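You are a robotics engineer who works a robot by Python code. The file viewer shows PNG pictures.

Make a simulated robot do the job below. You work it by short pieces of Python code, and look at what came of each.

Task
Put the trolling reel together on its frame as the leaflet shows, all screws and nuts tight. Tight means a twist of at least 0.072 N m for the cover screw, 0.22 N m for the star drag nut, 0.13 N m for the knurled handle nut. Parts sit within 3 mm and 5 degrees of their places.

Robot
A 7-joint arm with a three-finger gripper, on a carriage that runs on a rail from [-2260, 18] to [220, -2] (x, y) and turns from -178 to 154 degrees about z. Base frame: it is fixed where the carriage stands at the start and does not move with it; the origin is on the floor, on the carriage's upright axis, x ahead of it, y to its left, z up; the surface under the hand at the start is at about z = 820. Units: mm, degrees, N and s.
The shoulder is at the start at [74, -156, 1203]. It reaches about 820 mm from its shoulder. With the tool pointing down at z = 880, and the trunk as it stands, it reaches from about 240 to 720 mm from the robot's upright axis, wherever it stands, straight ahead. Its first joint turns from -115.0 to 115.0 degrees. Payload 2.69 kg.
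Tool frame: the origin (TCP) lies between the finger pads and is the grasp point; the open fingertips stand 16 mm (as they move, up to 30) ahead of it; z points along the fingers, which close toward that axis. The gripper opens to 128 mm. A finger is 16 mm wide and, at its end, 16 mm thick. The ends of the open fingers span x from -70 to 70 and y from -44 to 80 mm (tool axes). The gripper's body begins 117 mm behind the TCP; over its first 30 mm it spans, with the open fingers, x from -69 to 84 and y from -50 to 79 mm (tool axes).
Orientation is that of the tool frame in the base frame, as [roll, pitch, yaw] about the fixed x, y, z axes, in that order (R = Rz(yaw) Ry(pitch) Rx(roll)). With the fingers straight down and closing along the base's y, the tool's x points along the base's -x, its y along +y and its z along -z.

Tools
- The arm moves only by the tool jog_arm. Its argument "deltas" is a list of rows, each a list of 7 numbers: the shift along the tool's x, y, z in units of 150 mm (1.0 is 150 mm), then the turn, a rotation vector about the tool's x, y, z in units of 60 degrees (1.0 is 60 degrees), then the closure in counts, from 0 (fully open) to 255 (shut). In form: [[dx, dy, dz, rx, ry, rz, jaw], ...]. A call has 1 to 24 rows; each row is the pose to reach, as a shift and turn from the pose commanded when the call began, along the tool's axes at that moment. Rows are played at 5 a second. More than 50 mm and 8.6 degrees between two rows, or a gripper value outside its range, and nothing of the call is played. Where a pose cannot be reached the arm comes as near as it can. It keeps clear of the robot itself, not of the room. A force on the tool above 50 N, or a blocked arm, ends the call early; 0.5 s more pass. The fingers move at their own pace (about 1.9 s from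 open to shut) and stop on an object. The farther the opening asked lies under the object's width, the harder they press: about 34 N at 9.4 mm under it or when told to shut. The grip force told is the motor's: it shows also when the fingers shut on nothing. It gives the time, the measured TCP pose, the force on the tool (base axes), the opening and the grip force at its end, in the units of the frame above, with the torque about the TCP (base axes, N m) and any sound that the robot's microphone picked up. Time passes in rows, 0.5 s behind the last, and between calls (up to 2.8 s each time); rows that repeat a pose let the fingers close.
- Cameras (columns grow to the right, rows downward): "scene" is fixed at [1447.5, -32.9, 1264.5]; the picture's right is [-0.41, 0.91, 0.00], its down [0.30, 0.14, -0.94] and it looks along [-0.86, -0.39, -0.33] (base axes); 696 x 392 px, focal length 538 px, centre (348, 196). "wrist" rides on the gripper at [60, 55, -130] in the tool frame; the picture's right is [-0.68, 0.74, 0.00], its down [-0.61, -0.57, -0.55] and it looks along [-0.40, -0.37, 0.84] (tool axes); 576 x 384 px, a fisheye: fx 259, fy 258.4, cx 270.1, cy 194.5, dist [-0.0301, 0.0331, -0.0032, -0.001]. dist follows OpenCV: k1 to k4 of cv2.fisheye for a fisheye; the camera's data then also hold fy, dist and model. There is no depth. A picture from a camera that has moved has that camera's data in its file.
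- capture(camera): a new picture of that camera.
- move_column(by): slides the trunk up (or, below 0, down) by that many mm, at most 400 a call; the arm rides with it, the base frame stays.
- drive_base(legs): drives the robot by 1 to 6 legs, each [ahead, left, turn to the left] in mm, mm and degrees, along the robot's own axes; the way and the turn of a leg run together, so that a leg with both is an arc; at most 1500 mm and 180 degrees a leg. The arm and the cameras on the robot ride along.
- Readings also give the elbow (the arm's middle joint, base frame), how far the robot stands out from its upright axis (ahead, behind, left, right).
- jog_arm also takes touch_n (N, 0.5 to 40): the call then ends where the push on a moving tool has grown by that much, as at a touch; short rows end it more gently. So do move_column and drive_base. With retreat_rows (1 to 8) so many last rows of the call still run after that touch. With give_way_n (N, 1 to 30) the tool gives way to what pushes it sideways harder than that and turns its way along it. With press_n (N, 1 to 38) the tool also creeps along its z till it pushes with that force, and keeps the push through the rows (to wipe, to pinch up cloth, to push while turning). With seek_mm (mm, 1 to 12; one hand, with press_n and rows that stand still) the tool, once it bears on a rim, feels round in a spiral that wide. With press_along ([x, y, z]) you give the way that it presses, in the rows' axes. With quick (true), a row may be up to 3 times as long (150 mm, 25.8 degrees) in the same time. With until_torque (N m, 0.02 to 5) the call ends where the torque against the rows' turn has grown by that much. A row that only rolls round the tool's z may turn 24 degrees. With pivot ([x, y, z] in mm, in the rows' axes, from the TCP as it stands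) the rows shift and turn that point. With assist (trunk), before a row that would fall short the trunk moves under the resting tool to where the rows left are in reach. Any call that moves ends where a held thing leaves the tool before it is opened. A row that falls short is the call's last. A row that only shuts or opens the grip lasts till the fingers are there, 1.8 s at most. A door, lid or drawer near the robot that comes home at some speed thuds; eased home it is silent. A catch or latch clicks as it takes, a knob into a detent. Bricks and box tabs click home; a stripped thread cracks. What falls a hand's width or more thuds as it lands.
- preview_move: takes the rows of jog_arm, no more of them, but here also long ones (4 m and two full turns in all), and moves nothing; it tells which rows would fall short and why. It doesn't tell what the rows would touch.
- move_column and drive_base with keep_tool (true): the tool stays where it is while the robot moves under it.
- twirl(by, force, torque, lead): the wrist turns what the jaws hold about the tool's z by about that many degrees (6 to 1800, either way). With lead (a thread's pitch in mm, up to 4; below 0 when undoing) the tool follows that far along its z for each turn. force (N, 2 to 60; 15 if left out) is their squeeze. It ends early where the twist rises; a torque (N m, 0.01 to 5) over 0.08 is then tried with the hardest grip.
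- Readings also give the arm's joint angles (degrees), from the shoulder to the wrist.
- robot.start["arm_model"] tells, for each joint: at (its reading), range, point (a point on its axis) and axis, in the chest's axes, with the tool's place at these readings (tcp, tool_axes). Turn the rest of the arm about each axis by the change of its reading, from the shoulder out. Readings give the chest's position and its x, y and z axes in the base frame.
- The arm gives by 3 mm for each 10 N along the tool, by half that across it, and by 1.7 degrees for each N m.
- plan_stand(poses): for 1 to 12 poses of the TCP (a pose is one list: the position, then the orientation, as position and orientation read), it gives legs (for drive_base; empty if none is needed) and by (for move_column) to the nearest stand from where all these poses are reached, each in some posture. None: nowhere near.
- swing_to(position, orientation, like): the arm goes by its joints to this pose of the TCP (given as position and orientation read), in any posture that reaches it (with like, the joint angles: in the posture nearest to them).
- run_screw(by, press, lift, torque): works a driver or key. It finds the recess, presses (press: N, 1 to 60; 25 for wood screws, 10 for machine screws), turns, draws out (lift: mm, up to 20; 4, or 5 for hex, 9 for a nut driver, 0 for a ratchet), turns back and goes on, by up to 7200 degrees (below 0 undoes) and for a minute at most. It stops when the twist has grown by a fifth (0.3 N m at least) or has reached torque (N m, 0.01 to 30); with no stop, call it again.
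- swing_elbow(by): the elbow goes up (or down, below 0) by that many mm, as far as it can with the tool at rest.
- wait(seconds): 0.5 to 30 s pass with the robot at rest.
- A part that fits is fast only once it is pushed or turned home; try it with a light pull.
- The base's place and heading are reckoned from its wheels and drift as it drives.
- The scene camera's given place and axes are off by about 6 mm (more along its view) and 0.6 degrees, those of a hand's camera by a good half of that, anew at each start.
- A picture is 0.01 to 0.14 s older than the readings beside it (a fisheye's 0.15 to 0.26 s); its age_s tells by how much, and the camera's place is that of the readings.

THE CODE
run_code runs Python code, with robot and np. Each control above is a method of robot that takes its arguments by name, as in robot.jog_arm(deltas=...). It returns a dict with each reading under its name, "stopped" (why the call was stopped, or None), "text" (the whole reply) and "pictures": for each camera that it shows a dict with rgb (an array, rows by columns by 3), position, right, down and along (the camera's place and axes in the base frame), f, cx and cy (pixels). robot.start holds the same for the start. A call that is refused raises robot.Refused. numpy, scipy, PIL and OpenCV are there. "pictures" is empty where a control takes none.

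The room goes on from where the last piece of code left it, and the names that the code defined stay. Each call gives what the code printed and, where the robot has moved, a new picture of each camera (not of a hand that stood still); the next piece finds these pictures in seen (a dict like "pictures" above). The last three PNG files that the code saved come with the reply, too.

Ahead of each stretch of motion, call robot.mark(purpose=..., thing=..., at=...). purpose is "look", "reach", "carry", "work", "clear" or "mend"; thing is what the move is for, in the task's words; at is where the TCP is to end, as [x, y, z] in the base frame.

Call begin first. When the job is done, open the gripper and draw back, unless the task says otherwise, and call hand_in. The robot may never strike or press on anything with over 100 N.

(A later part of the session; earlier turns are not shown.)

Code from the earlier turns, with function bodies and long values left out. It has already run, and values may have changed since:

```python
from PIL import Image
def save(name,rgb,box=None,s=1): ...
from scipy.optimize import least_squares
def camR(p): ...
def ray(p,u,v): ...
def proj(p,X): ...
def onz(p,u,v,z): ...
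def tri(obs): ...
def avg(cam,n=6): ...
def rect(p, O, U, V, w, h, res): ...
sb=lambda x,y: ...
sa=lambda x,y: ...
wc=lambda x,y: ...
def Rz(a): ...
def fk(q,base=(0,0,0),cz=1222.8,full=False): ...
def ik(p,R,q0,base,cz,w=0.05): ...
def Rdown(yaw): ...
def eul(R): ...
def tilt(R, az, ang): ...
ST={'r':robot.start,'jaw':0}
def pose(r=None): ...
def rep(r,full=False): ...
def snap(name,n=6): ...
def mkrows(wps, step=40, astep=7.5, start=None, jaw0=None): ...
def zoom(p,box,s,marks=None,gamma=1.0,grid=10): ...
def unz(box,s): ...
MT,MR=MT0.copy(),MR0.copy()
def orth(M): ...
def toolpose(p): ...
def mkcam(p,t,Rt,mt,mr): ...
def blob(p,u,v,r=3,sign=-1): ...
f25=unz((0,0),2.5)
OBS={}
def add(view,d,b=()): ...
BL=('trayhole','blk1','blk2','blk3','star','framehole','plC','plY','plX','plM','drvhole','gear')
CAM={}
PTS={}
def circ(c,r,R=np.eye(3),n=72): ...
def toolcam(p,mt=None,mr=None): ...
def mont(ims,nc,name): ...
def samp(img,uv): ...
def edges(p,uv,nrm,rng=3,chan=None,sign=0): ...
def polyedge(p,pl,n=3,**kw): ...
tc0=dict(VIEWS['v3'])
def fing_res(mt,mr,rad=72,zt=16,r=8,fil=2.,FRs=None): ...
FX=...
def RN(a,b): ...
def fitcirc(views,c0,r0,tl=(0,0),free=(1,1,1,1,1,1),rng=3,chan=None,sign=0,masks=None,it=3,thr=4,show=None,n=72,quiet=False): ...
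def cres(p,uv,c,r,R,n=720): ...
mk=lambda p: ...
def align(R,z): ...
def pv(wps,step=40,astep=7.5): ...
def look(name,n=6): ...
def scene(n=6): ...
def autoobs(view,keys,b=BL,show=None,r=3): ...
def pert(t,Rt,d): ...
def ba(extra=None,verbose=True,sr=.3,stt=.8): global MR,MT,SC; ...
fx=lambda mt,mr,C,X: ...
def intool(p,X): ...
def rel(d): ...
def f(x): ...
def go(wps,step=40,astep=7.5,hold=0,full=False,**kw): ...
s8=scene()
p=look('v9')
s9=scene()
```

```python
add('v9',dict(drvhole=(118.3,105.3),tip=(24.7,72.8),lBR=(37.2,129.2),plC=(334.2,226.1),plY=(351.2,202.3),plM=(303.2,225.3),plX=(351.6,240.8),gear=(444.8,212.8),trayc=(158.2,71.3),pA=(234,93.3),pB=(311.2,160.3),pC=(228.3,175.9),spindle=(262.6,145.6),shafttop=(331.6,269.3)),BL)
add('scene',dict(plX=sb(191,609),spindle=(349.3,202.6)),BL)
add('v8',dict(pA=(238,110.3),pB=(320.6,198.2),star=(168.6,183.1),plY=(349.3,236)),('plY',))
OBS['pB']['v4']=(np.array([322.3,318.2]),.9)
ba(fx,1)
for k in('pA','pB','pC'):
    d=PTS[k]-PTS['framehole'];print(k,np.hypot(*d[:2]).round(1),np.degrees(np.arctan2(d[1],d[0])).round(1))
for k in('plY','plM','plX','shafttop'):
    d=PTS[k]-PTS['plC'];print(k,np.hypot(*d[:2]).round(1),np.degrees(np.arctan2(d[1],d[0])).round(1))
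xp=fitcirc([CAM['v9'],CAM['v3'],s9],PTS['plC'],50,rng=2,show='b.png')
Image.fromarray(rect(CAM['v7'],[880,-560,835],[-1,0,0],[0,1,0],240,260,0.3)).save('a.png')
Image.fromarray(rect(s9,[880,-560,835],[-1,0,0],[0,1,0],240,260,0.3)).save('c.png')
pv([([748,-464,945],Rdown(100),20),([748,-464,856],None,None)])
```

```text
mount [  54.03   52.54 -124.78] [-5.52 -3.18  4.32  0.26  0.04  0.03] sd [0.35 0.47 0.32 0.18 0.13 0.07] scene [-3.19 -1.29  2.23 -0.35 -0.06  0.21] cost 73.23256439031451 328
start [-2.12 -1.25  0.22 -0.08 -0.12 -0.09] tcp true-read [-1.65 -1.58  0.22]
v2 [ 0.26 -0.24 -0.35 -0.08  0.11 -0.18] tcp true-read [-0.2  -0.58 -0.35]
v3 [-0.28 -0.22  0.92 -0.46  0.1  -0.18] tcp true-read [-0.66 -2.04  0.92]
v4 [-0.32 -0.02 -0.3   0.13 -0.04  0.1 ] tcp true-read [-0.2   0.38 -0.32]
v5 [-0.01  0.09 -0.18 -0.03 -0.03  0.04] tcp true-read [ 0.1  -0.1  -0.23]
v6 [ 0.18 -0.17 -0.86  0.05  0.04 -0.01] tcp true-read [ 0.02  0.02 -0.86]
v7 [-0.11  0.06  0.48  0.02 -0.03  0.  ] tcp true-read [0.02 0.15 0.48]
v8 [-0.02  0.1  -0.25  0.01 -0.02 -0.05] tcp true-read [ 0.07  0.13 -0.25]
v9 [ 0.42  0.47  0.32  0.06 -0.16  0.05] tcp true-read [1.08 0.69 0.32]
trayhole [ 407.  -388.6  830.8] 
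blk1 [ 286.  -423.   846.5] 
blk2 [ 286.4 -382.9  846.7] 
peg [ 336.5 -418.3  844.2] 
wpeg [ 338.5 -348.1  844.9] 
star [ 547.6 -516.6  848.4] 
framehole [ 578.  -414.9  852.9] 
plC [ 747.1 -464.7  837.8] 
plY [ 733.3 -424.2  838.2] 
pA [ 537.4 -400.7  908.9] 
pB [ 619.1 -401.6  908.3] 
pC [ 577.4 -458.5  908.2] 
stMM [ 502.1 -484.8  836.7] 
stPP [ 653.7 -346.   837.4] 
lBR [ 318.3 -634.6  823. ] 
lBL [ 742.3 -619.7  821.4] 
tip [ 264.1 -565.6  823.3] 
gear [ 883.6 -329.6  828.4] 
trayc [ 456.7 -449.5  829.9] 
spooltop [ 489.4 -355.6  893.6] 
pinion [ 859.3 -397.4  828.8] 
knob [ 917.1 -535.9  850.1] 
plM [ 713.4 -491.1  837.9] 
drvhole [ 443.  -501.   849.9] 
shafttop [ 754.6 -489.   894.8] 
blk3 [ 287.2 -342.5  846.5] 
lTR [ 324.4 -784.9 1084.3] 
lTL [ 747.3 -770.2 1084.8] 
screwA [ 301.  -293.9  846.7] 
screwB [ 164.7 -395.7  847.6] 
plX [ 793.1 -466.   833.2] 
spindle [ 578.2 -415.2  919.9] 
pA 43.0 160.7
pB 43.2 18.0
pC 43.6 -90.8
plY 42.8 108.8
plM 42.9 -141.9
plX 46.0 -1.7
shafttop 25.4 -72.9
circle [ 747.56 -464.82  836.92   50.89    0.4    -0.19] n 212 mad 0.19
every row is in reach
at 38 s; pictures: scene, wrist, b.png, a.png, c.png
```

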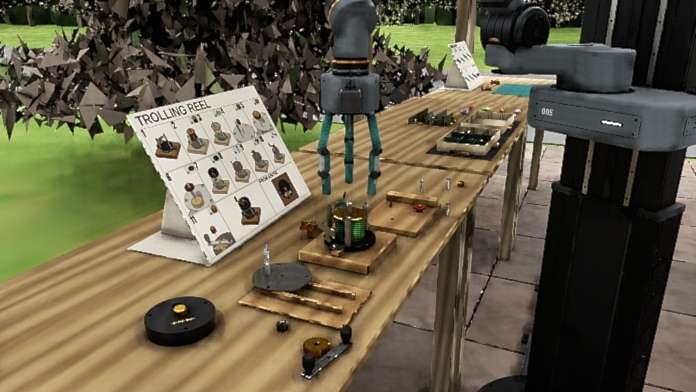

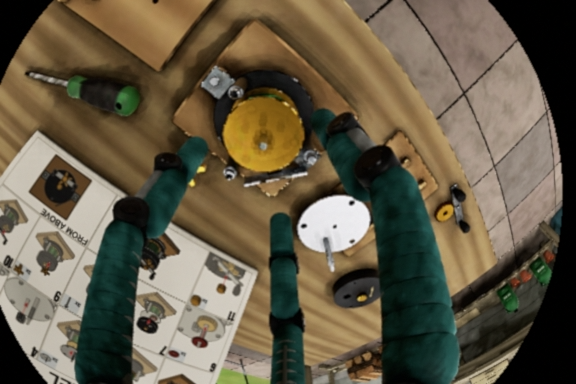

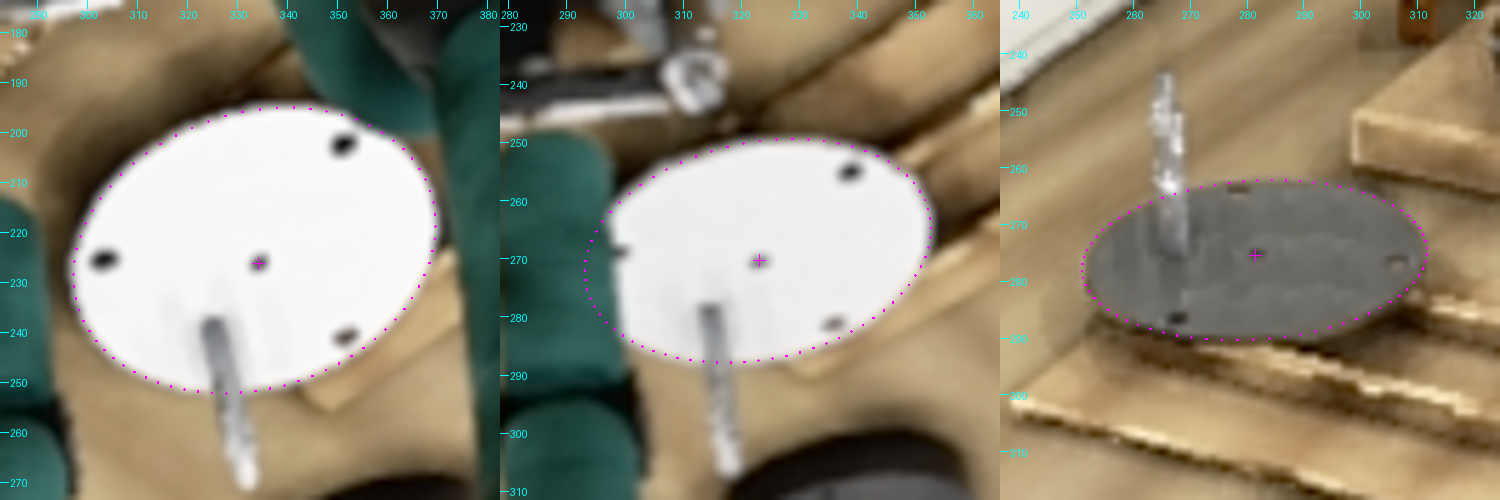

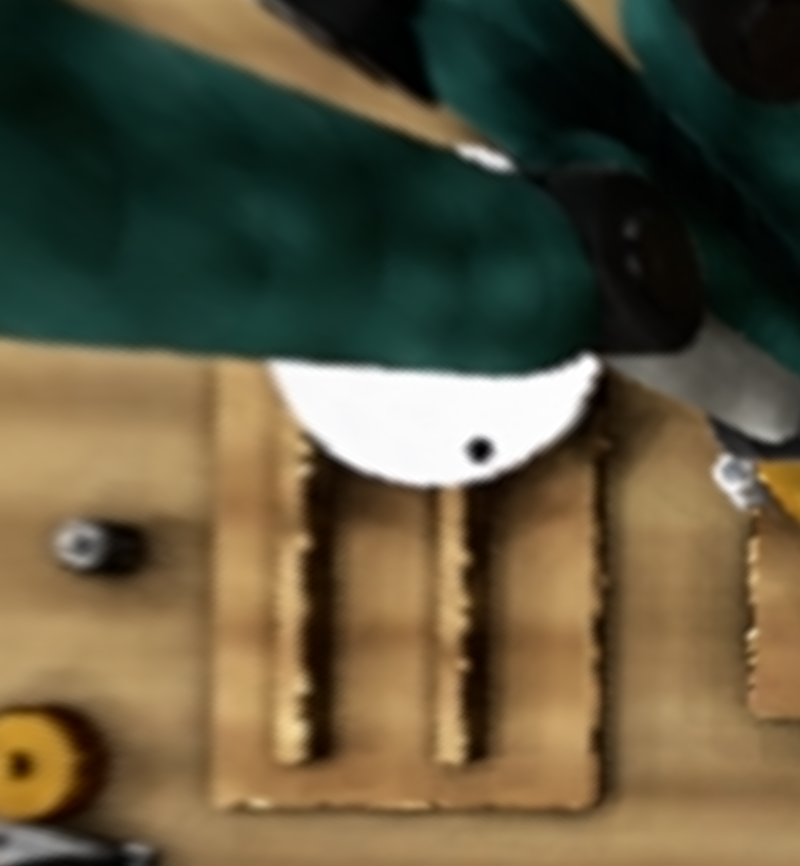

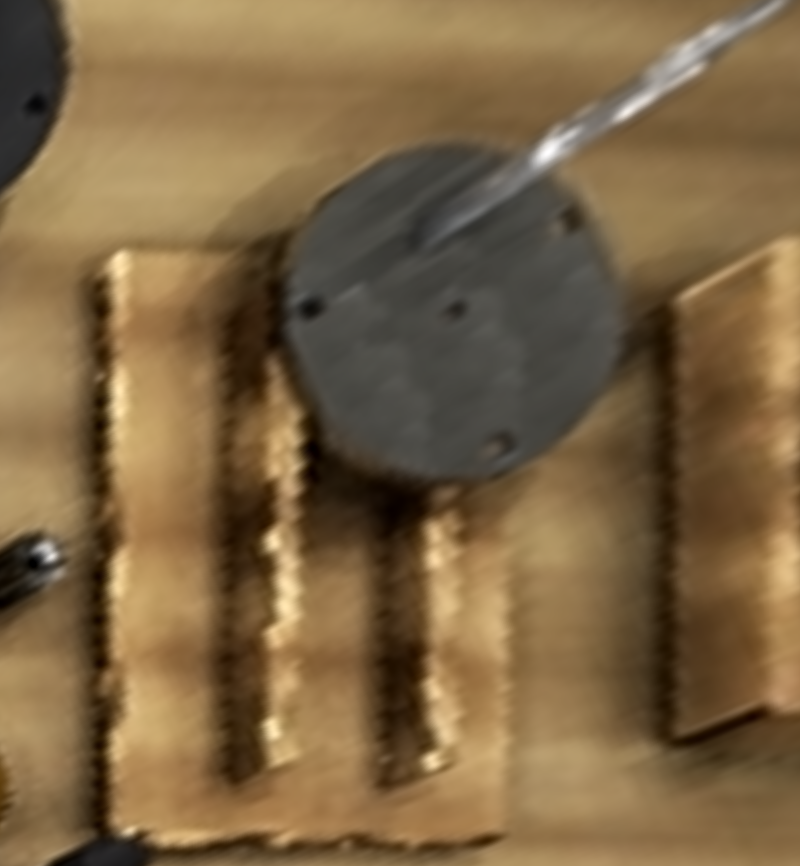

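```python
def fitfing(p,w,z0=28,azs=(330,210,90)):
    tcm=toolcam(p);x=np.array([8+w/2,z0])
    for it in range(3):
        FRs={}
        for az in azs:
            cc=np.array([x[0]*np.cos(np.radians(az)),x[0]*np.sin(np.radians(az)),0])
            P3=np.concatenate([circ(cc+[0,0,x[1]-FX[7]+FX[7]*np.sin(t)],FX[6]-FX[7]+FX[7]*np.cos(t),n=48) for t in np.linspace(0,1.57,6)]+[circ(cc+[0,0,x[1]-14],FX[6],n=48)])
            uv=proj(tcm,P3);from scipy.spatial import ConvexHull
            h=uv[ConvexHull(uv).vertices];tipc=proj(tcm,cc+[0,0,x[1]-4]);up=proj(tcm,cc+[0,0,x[1]-14])-tipc
            k=(h-tipc)@up/np.linalg.norm(up)<1;h=h[k];nr=h-tipc;nr/=np.linalg.norm(nr,axis=1)[:,None]
            q,m=edges(p,h,nr,3,chan=[1,-.3,-.3],sign=1);FRs[az]=np.array([ray(tc0,*u) for u in q[m>3]]).reshape(-1,3)
        s=least_squares(lambda y:np.r_[fing_res(MT,MR,y[0],y[1],FX[6],FX[7],FRs),(y[0]-8-w/2)*.3],x,loss='cauchy',f_scale=.3);x=s.x
    return x,np.median(abs(s.fun)),len(s.fun)
print(fitfing(CAM['v9'],77,28,(330,210)),fitfing(CAM['v4'],31.7,31,(330,90)),fitfing(CAM['v6'],5.6,29,(330,90)),fitfing(CAM['v3'],127.9,16,(90,)),fitfing(CAM['v2'],127.9,16,(330,210)))
print('foot',tri([(CAM['v9'],244,184.5),(CAM['v3'],258.5,248),(SC,318.5,220)]),tri([(CAM['v9'],306,172.5),(CAM['v3'],307,243),(SC,331.5,228.5)]))
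JW=lambda w:float(np.clip((127.4-w)/.503,0,255))
robot.mark(purpose='reach',thing='side plate',at=[747,-465,856])
pv([([747.3,-464.7,930],Rdown(40),JW(114)),([747.3,-464.7,856],None,None)])
go([([690,-448,972],Rdown(85),JW(114)),([747.3,-464.7,925],Rdown(40),None)],astep=8.4)
p=look('v10')
save('a.png',p['rgb'],None,2.5)
autoobs('v10',['star','drvhole','lBL','plC','plY','plM','plX','gear','pinion','stPP','pA','pB','pC','spindle','shafttop','knob'],show='c.png')
```

```text
(array([46.56, 28.13]), np.float64(0.07207470051385112), 55) (array([24.01, 30.25]), np.float64(0.059381320516590286), 52) (array([10.52, 27.86]), np.float64(0.07484875028211846), 51) (array([71.92, 15.79]), np.float64(0.0519144506873781), 26) (array([71.81, 16.16]), np.float64(0.09998780438864907), 60)
foot (array([ 600.81, -469.27,  884.36]), [array([0.3, 0.2]), array([-0. , -0.5]), array([-0.2, -0.2])]) (array([ 635.73, -421.25,  886.35]), [array([-0.7,  1.8]), array([-0.8,  1.2]), array([1.7, 1. ])])
every row is in reach
pos [748.5, -462.3, 923.4] ori [-179.7, 0.2, 39.9] F [-0.4, 0.3, 0.0] T [-0.05, 0.02, 0.02] w 114.3 g 0.2 q [19.3, -11.5, 66.8, 56.9, -18.1, 66.3, 83.1] cz 1220.7 | stopped: None
   > joints allow a turn about the tool's z of: [90.0, -250.0]
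   err [ 1.2  2.4 -1.6] [ 0.1   0.35 -0.1 ]
at 42 s; pictures: scene, wrist, a.png, c.png
```

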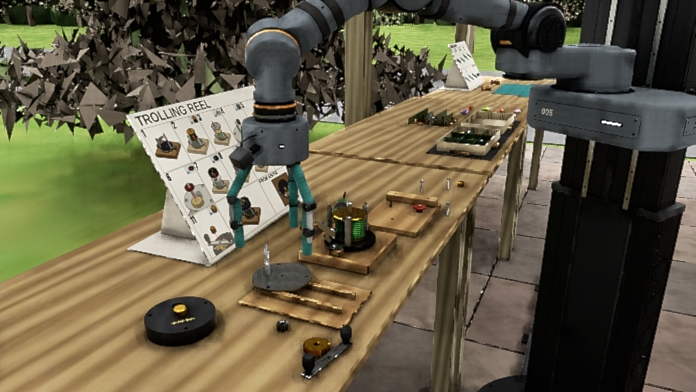

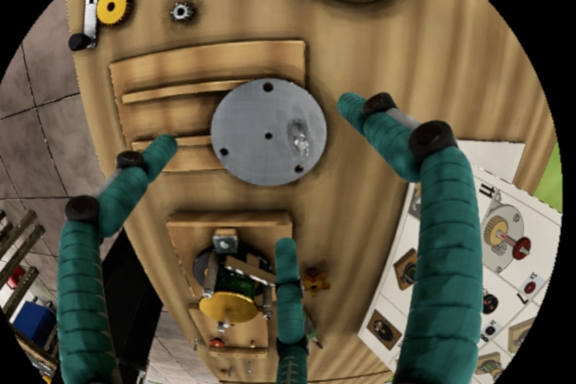

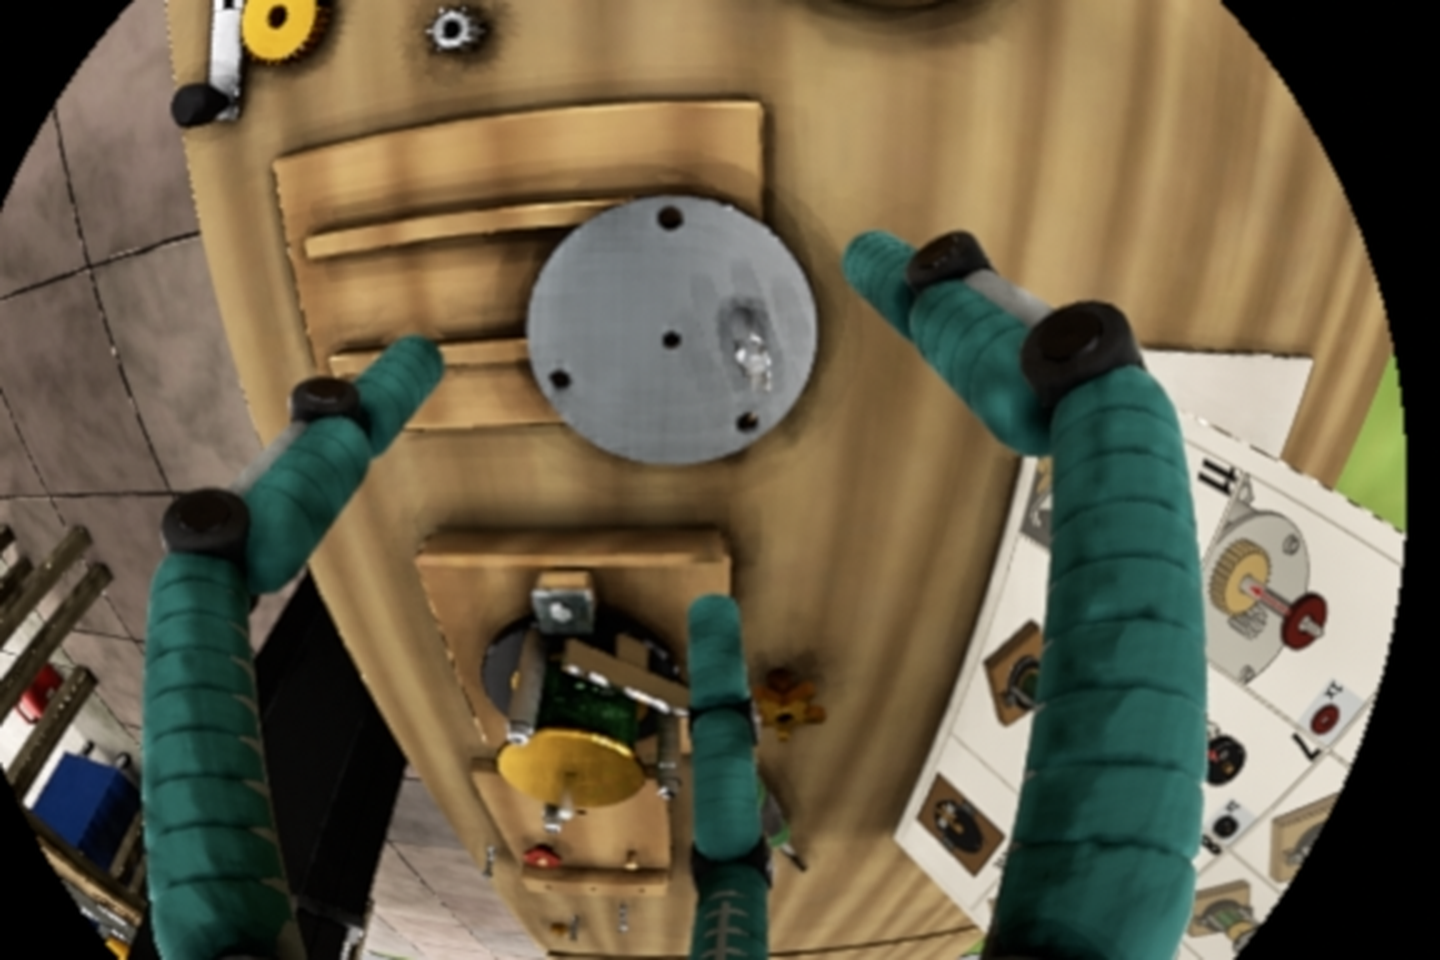

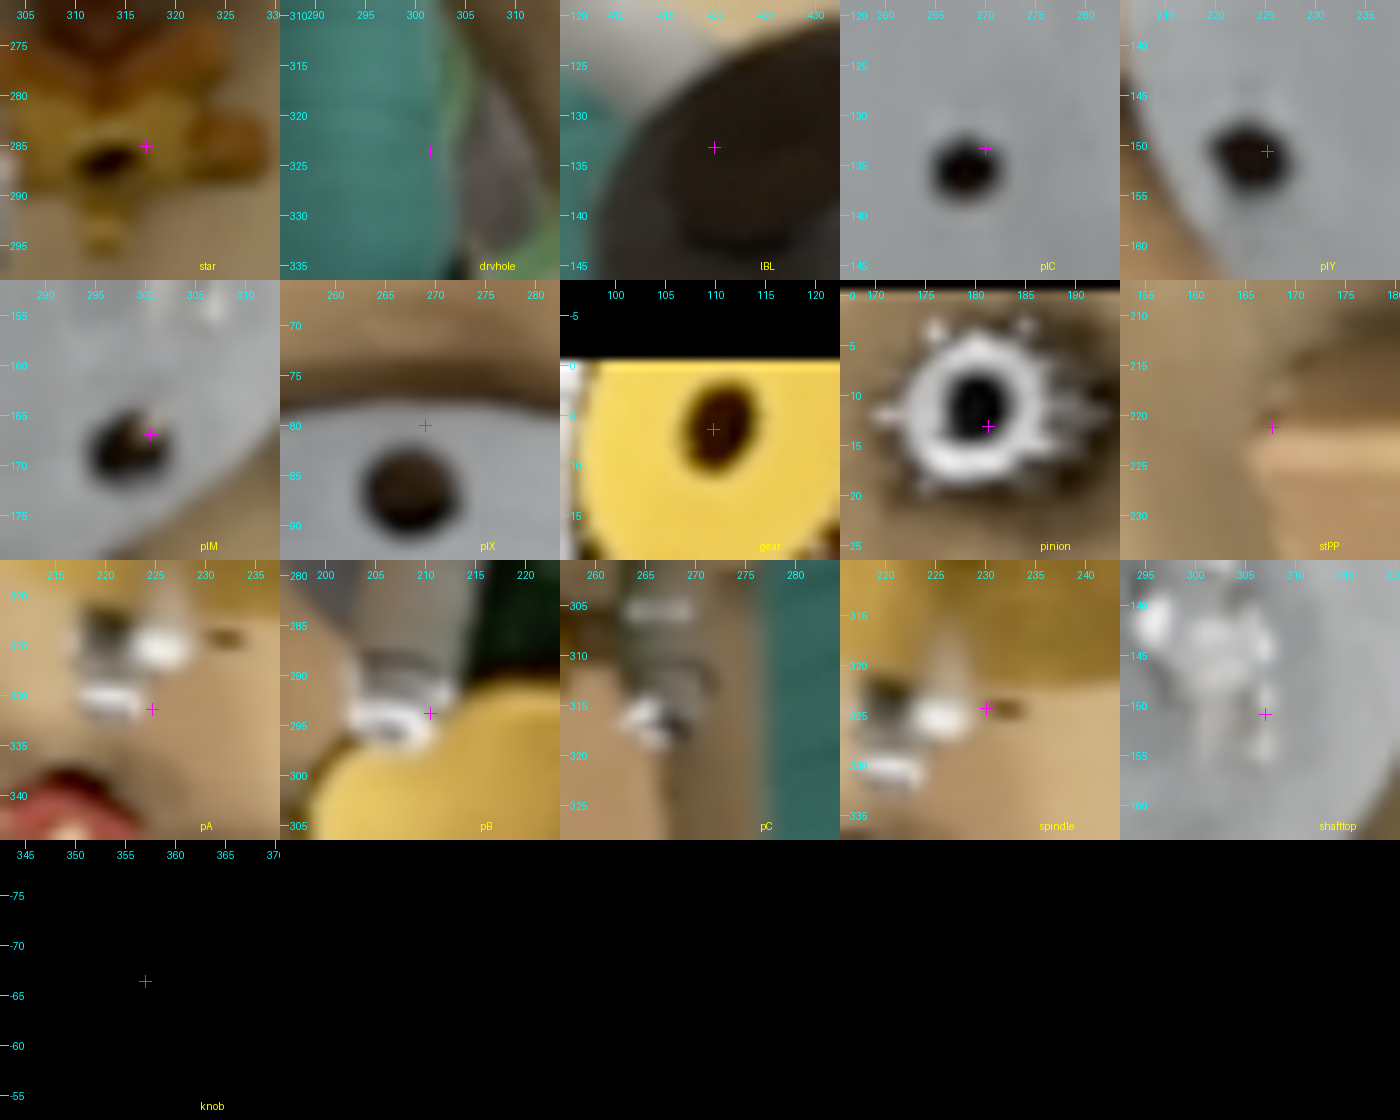

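```python
s=least_squares(lambda x:x[0]+np.sqrt(x[1]**2-(np.array([72,46.5,23.9,10.8])-x[2])**2)-[16,28.1,30.25,27.9],[-40,70,28]);TF=s.x
tipz=lambda w:TF[0]+np.sqrt(TF[1]**2-(w/2+8-TF[2])**2)
print(TF,s.fun,[round(tipz(w),1) for w in(0,8,20,30,40,60,90,100,114)])
add('v10',dict(star=(313.3,286.7),plC=(268,135.5),plY=(223.5,151.2),plM=(298.4,168.6),plX=(267.5,86.7),gear=(110.4,6.2),pinion=(180.2,11.2),stPP=(165.3,223),pA=(220.5,330.8),pB=(206.5,295.3),pC=(266.3,316.8),spindle=(225.4,325.5),lBR=f25(896,840),tip=f25(803,868),wpeg=f25(541,859)),('star','plC','plY','plX'))
OBS['pinion']['v7']=(np.array([400.4,256.4]),.5);OBS['pinion']['v6']=(np.array([387.3,232.5]),.7);del OBS['pinion']['v3'],OBS['pinion']['start']
ba(fx,2)
p=CAM['v10']
xp=fitcirc([p],PTS['plC'],50.5,free=(1,1,0,1,0,0),rng=2,show='b.png')
print(intool(p,PTS['plC']),intool(p,xp[:3]),p['t'],p['Rtool'][:,2]*57.3)
```

```text
[-41.09  71.42  29.07] [-0.01  0.07 -0.11  0.05] [np.float64(27.2), np.float64(28.3), np.float64(29.5), np.float64(30.1), np.float64(30.3), np.float64(29.8), np.float64(26.2), np.float64(24.2), np.float64(20.6)]
mount [  53.92   53.03 -124.55] [-5.63 -2.69  4.55  0.07  0.02 -0.  ] sd [0.28 0.39 0.29 0.14 0.1  0.06] scene [-8.96 -1.77  1.25 -0.22 -0.01  0.21] cost 103.7093763550615 358
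start [-1.04 -0.47  0.11 -0.02 -0.1  -0.04] tcp true-read [-0.66 -0.56  0.12]
v10 [ 0.26 -0.73  0.07 -0.09  0.02  0.94] tcp true-read [ 0.17 -1.12  0.07]
v2 [ 0.38 -0.07 -0.23  0.01  0.07 -0.15] tcp true-read [ 0.12 -0.04 -0.23]
v3 [-0.13 -0.13  0.76 -0.43  0.09 -0.2 ] tcp true-read [-0.5  -1.84  0.77]
v4 [-0.38 -0.04 -0.33  0.13 -0.05  0.01] tcp true-read [-0.19  0.45 -0.36]
v5 [-0.08  0.06 -0.13 -0.05 -0.05 -0.04] tcp true-read [ 0.12 -0.08 -0.2 ]
v6 [ 0.12 -0.07 -0.98  0.11  0.07 -0.01] tcp true-read [-0.16  0.36 -0.98]
v7 [-0.23  0.16  0.63  0.05 -0.02 -0.02] tcp true-read [-0.15  0.38  0.63]
v8 [-0.08  0.18 -0.14  0.03 -0.   -0.07] tcp true-read [-0.07  0.32 -0.14]
v9 [ 0.3   0.66  0.17  0.07 -0.15  0.01] tcp true-read [0.92 0.94 0.17]
trayhole [ 407.2 -388.5  831.6] {'v3': [0.1, 0.0], 'v2': [-0.0, 0.1], 'v4': [-0.0, -0.0], 'v5': [-0.0, -0.0]}
blk1 [ 286.6 -422.6  847.3] {'v3': [0.0, 0.0], 'v2': [0.0, -0.1], 'start': [-0.1, -0.0], 'scene': [0.0, 0.1], 'v4': [-0.0, -0.0], 'v5': [-0.0, 0.1]}
blk2 [ 286.9 -382.6  847.3] {'v3': [0.1, 0.1], 'start': [0.0, -0.1], 'v4': [0.1, -0.1], 'v5': [-0.1, 0.0]}
peg [ 336.9 -417.9  845. ] {'v3': [-0.1, -0.4], 'v2': [-0.5, 0.3], 'start': [0.6, 0.3], 'v4': [0.3, -0.1], 'v5': [0.0, 0.1]}
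wpeg [ 338.8 -348.   844.9] {'v3': [-0.6, 0.0], 'start': [0.1, 0.0], 'scene': [-0.1, 0.4], 'v4': [-0.1, -0.1], 'v5': [1.0, 0.1], 'v10': [0.5, 1.2]}
star [ 547.1 -515.7  850. ] {'v3': [0.1, 0.1], 'v2': [0.2, -0.0], 'start': [-0.2, 0.2], 'v4': [-0.3, -0.1], 'v6': [0.0, -0.1], 'v7': [-0.0, -0.2], 'v8': [0.2, 0.3], 'v10': [-0.1, -0.1]}
framehole [ 577.5 -414.6  853.9] {'v3': [0.0, 0.1], 'v2': [-0.0, -0.1], 'start': [0.0, 0.0]}
plC [ 745.6 -464.2  839.3] {'v3': [0.2, 0.0], 'v2': [0.0, 0.1], 'start': [0.0, -0.2], 'scene': [-0.1, 0.2], 'v4': [-0.0, -0.1], 'v6': [0.1, -0.1], 'v9': [0.1, 0.2], 'v10': [0.1, 0.1]}
plY [ 732.2 -424.1  839.1] {'v3': [-0.1, -0.0], 'start': [-0.1, -0.1], 'scene': [0.0, 0.5], 'v6': [-0.2, 0.1], 'v7': [0.1, -0.1], 'v9': [0.0, 0.3], 'v8': [-0.1, 0.0], 'v10': [-0.1, 0.2]}
pA [ 537.2 -400.3  909.4] {'v3': [-0.4, 0.5], 'scene': [-0.2, 0.3], 'v6': [-0.0, 0.2], 'v7': [-0.1, -0.1], 'v9': [0.2, 0.2], 'v8': [0.2, -0.4], 'v10': [0.2, 0.2]}
pB [ 617.8 -400.9  910. ] {'v3': [0.5, 2.5], 'scene': [-0.9, -0.1], 'v4': [-0.3, 0.2], 'v9': [0.3, -0.8], 'v8': [-0.2, 0.0], 'v10': [0.1, -0.1]}
pC [ 576.6 -457.2  909.8] {'v3': [-0.8, 0.9], 'v2': [0.7, 1.8], 'scene': [-0.0, 0.0], 'v4': [-0.2, -0.3], 'v9': [0.4, -0.7], 'v10': [0.5, 0.1]}
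stMM [ 501.9 -484.2  837.9] {'v3': [-0.3, -1.1], 'v2': [0.3, 0.9], 'start': [-0.2, 0.5], 'v6': [0.1, -0.2]}
stPP [ 651.8 -346.1  839.9] {'v3': [-0.3, -0.4], 'scene': [0.4, -0.9], 'v6': [-0.0, 0.3], 'v10': [-0.1, -0.5]}
lBR [ 318.7 -633.5  824.8] {'v3': [-0.3, -0.5], 'v2': [-0.3, -0.1], 'start': [0.4, -0.7], 'scene': [0.1, 0.1], 'v4': [0.0, 0.5], 'v5': [-0.2, 0.2], 'v6': [0.2, 0.4], 'v7': [-0.2, 0.2], 'v9': [-0.3, 0.6], 'v10': [-1.4, -1.0]}
lBL [ 740.6 -618.3  823.5] {'v3': [0.3, 0.1], 'v2': [-0.4, -0.5], 'start': [0.4, 0.8], 'scene': [-0.0, -0.0], 'v4': [-0.2, -0.2]}
tip [ 264.6 -564.7  824.5] {'v3': [-0.8, 0.1], 'v2': [0.2, 0.3], 'start': [-0.2, -0.4], 'scene': [0.2, -0.1], 'v4': [0.4, 0.6], 'v5': [0.2, 0.0], 'v6': [0.2, -0.8], 'v9': [0.3, -0.0], 'v10': [0.6, 0.8]}
gear [ 881.1 -330.1  829.7] {'v3': [-0.1, -0.0], 'scene': [-0.2, 0.0], 'v4': [0.1, 0.0], 'v5': [0.0, 0.0], 'v6': [-0.1, -0.1], 'v7': [-0.0, 0.1], 'v9': [0.1, 0.0], 'v10': [0.0, 0.1]}
trayc [ 456.7 -449.1  831. ] {'v3': [0.5, -0.2], 'v2': [0.2, -0.1], 'start': [-0.7, 0.8], 'v4': [0.5, 0.3], 'v5': [0.1, -0.0], 'v6': [-0.8, -0.2], 'v7': [0.2, 0.0], 'v9': [-0.5, -0.3]}
spooltop [ 489.4 -355.3  894.5] {'v3': [0.1, -0.2], 'scene': [-0.7, -0.2], 'v4': [0.1, -0.1]}
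pinion [ 859.3 -396.9  831.8] {'scene': [-0.2, 0.3], 'v10': [0.1, 0.3], 'v7': [0.0, 0.2], 'v6': [0.4, -0.2]}
knob [ 914.3 -534.9  851.8] {'v3': [-0.2, 0.3], 'start': [0.2, -0.1], 'scene': [0.1, 0.1]}
plM [ 712.2 -490.6  839.3] {'v2': [-0.2, -0.0], 'start': [0.3, -0.1], 'scene': [-0.2, 0.2], 'v9': [0.2, 0.1], 'v10': [-0.1, 0.7]}
drvhole [ 443.  -500.4  851.1] {'v2': [0.0, -0.1], 'start': [0.0, -0.0], 'v4': [0.0, 0.0], 'v5': [-0.1, -0.1], 'v6': [0.2, 0.2], 'v7': [-0.1, -0.0], 'v9': [-0.1, 0.1]}
shafttop [ 752.7 -488.1  896.2] {'v2': [-0.3, -0.4], 'start': [0.2, -0.4], 'scene': [0.0, -0.0], 'v9': [0.1, 0.5]}
blk3 [ 287.6 -342.4  847.3] {'start': [-0.0, 0.1], 'scene': [0.4, -0.0]}
lTR [ 324.9 -782.2 1085.4] {'start': [-0.0, 0.0], 'scene': [0.0, 0.0]}
lTL [ 745.4 -767.3 1085.9] {'start': [0.0, -0.0], 'scene': [-0.0, -0.0]}
screwA [ 301.4 -294.1  847.5] {'start': [0.1, -0.2], 'scene': [-0.2, 0.0]}
screwB [ 165.6 -395.5  848.4] {'start': [0.0, -0.0], 'scene': [-0.1, 0.0]}
plX [ 787.  -465.4  838.5] {'v9': [-0.6, -0.5], 'scene': [0.4, -3.6], 'v10': [0.0, -0.8]}
spindle [ 577.5 -414.3  921.7] {'v9': [0.1, -0.1], 'scene': [0.1, -0.4], 'v10': [0.2, -0.2]}
circle [ 745.72 -464.18  839.25   50.12    0.      0.  ] n 72 mad 0.11
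[-1.76  0.14 84.51] [-1.68  0.24 84.51] [ 747.23 -462.99  923.75] [ -0.27   0.07 -57.3 ]
at 42 s; pictures: b.png
```

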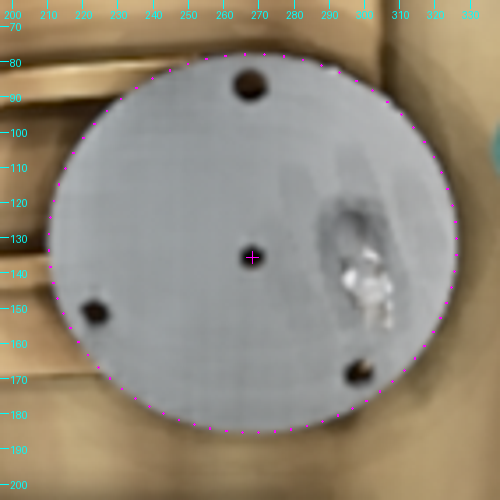

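```python
del OBS['plX']['scene']
go([([745.8,-465.6,870],None,None,25),([745.8,-465.6,857],None,None,8)])
p=look('v11');tcm=toolcam(p)
xp=fitcirc([tcm],[0,0,17.5],50.1,free=(1,1,1,0,0,0),rng=5,show='b.png')
```

```text
pos [745.3, -465.4, 855.9] ori [-179.9, 0.0, 40.0] F [0.5, -0.3, -0.1] T [-0.04, 0.01, 0.04] w 114.3 g 0.0 q [18.5, -10.0, 76.5, 52.4, -16.1, 59.8, 84.2] cz 1220.7 | stopped: None
   > joints allow a turn about the tool's z of: [90.0, -250.0]
   err [-0.5  0.2 -1.1] [ 0.08  0.06 -0.  ]
circle [ 0.9  -1.66 16.05 50.1   0.    0.  ] n 72 mad 0.11
at 43 s; pictures: scene, wrist, b.png
```

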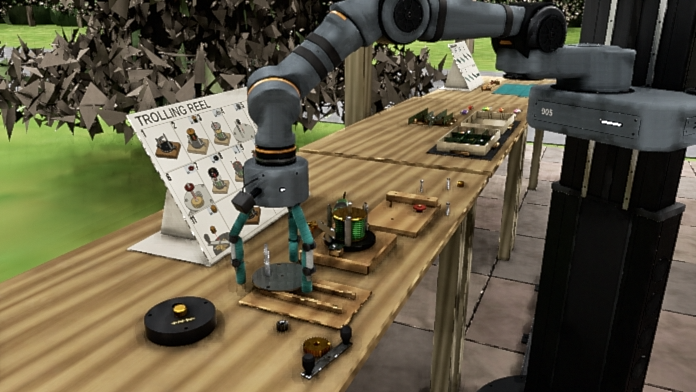

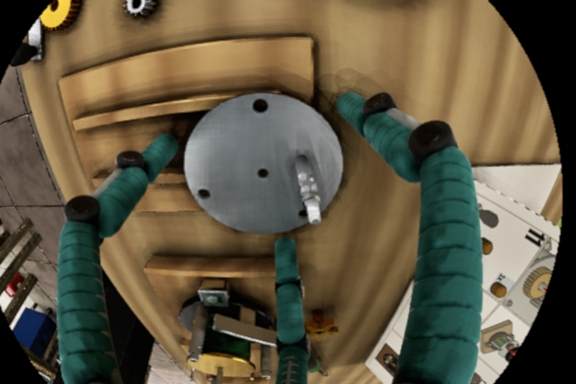

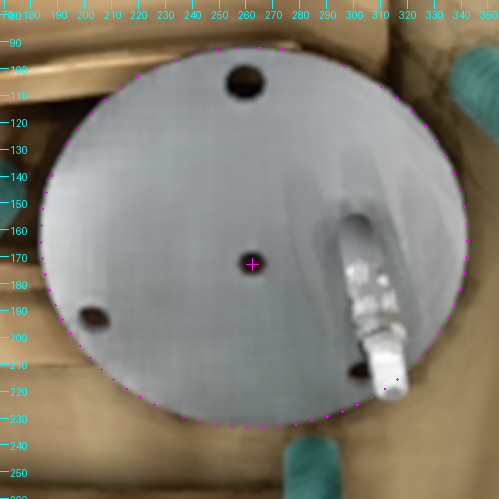

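```python
tg=rel([0.8,-1.4,-0.5])
go([(tg,None,JW(107)),(tg,None,JW(102)),(tg,None,JW(97)),(tg,None,JW(88))],hold=1)
p=look('v12');tcm=toolcam(p)
xp=fitcirc([tcm],[0,0,16.5],50.1,free=(1,1,1,0,0,0),rng=3)
zoom(p,(160,70,370,260),6,[proj(tcm,circ(xp[:3],50.1))]).save('a.png')
```

```text
pos [747.1, -462.9, 856.4] ori [-180.0, 0.0, 40.0] F [0.4, -0.1, 0.5] T [-0.02, 0.01, 0.03] w 99.4 g 31.1 q [18.6, -10.3, 76.0, 53.5, -15.8, 59.1, 84.8] cz 1220.7 | stopped: None
   > mean force: [0.02, 0.07, 0.19]
   > joints allow a turn about the tool's z of: [90.0, -250.0]
   err [ 1.6  1.1 -1.1] [ 0.  0. -0.]
circle [-0.16 -0.14 17.04 50.1   0.    0.  ] n 72 mad 0.13
at 44 s; pictures: scene, wrist, a.png
```

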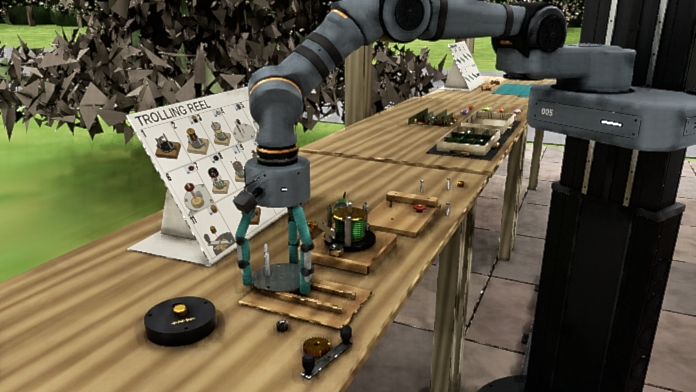

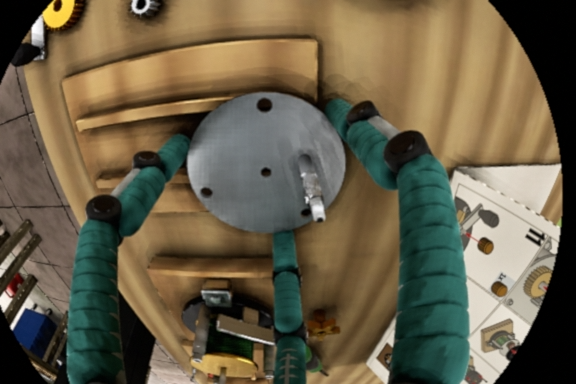

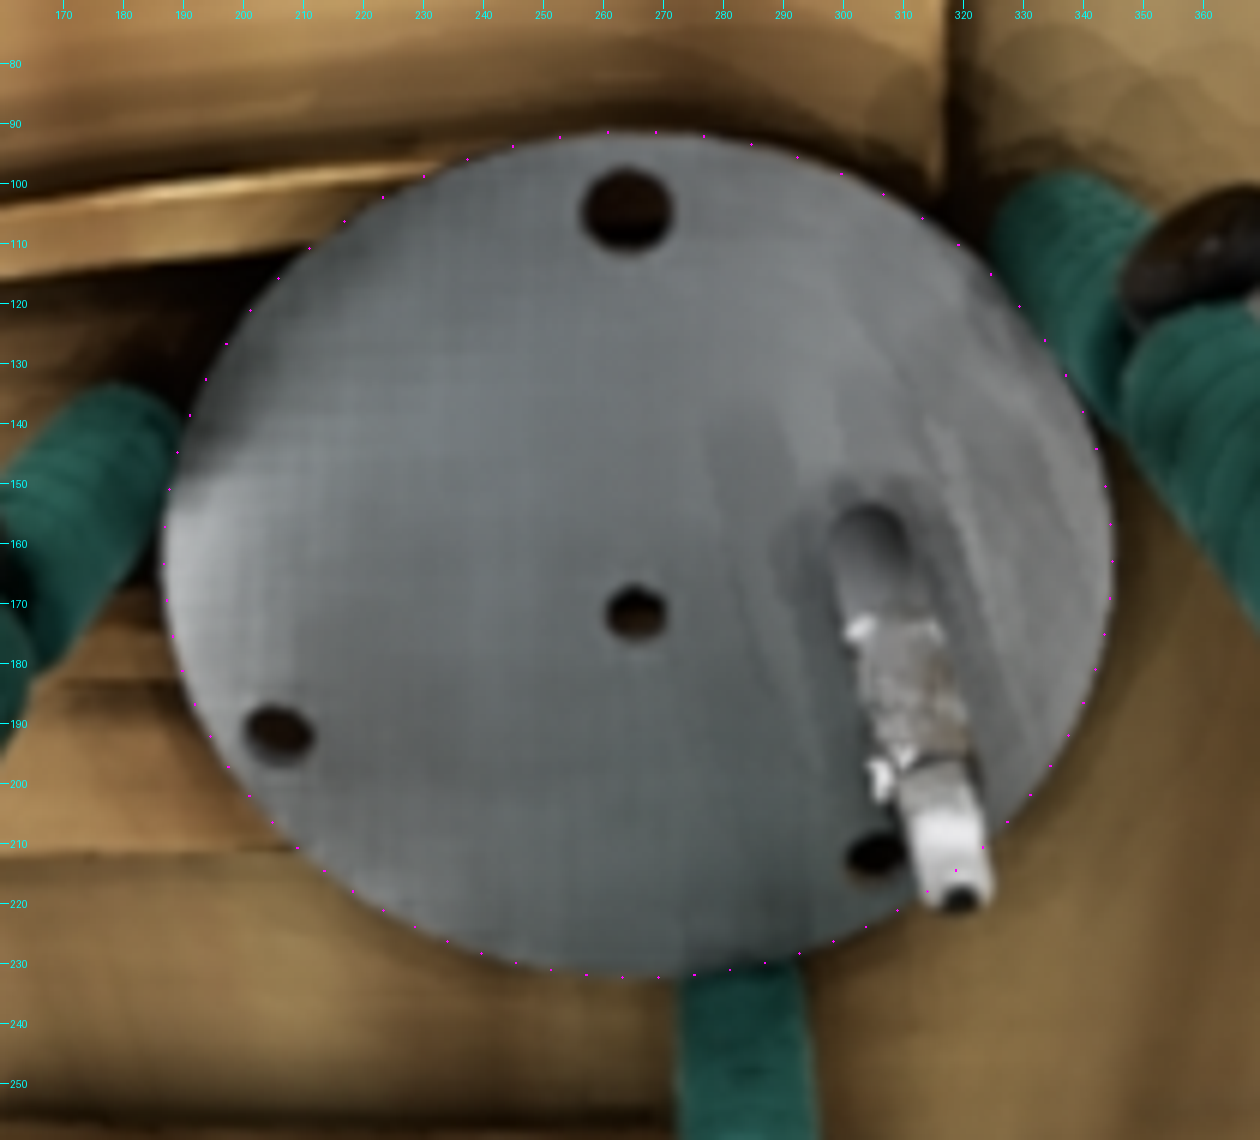

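```python
def ontz(tcm,uv,z): return onz(tcm,uv[0],uv[1],z)
PH={}
for k,uv,r in(('C',(265.4,171.5),3.3),('X',(264,104.7),4.1),('Y',(206,192),4.1),('M',(305.5,212.5),4.1)):
    PH[k]=fitcirc([tcm],ontz(tcm,uv,17.04),r,free=(1,1,0,1,0,0),rng=1.6,n=24)[:3];print(k,np.hypot(*(PH[k]-PH['C'])[:2]).round(2),np.degrees(np.arctan2(*(PH[k]-PH['C'])[1::-1])).round(1))
FC=(PTS['framehole']+PTS['spindle'])/2
az={k:np.degrees(np.arctan2(*(PTS[k]-FC)[1::-1])) for k in('pA','pB','pC')};print(az,{k:np.hypot(*(PTS[k]-FC)[:2]) for k in az})
# base azimuth = yaw - tool azimuth
ys=[(az[b]+np.degrees(np.arctan2(*(PH[a]-PH['C'])[1::-1])))%360 for a,b in(('X','pA'),('M','pB'),('Y','pC'))];print(ys)
YP=np.mean(ys)
robot.mark(purpose='carry',thing='side plate',at=[577.5,-414.5,925])
p0=ST['cmd'][0]
go([(p0+[0,0,25],Rdown(42),None,14),([725,-458,935],Rdown(72),None),([650,-436,965],Rdown(135),None),([577.5,-414.5,962],Rdown(YP),None)],astep=8.4)
p=look('v13');tcm=toolcam(p);s13=scene()
zoom(p,(160,50,370,260),6,[proj(p,PTS[k]) for k in('pA','pB','pC','spindle')]+[proj(p,circ(PTS['framehole'],50))],.7).save('a.png')
autoobs('v13',['star','drvhole','tip','lBR','lBL','gear','pinion','trayc','stMM','stPP','pA','trayhole','knob'],show='c.png')
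```

```text
circle [-0.31 -0.24 17.04  3.12  0.    0.  ] n 24 mad 0.12
C 0.0 0.0
circle [31.42 28.2  17.04  4.14  0.    0.  ] n 24 mad 0.11
X 42.61 41.9
circle [ 15.59 -39.79  17.04   4.05   0.     0.  ] n 24 mad 0.16
Y 42.62 -68.1
circle [-42.19  -0.95  17.04   3.57   0.     0.  ] n 24 mad 0.38
M 41.88 -179.0
{'pA': np.float64(160.68520724428237), 'pB': np.float64(18.532356633108776), 'pC': np.float64(-91.16100738255598)} {'pA': np.float64(42.65370848186299), 'pB': np.float64(42.55463332589317), 'pC': np.float64(42.735555467176596)}
[np.float64(202.56569925879344), np.float64(199.4962804133596), np.float64(200.74209558815596)]
pos [576.9, -412.3, 962.0] ori [180.0, 0.2, -159.3] F [0.4, 0.1, -1.7] T [0.02, 0.01, 0.01] w 99.4 g 31.0 q [51.8, -45.0, 40.6, 107.1, -9.3, 37.6, -68.7] cz 1224.3 | stopped: None
   > joints allow a turn about the tool's z of: [250.0, -100.0]
   err [-0.6  2.2  0. ] [ 0.07 -0.19 -0.23]
at 49 s; pictures: scene, wrist, a.png, c.png
```

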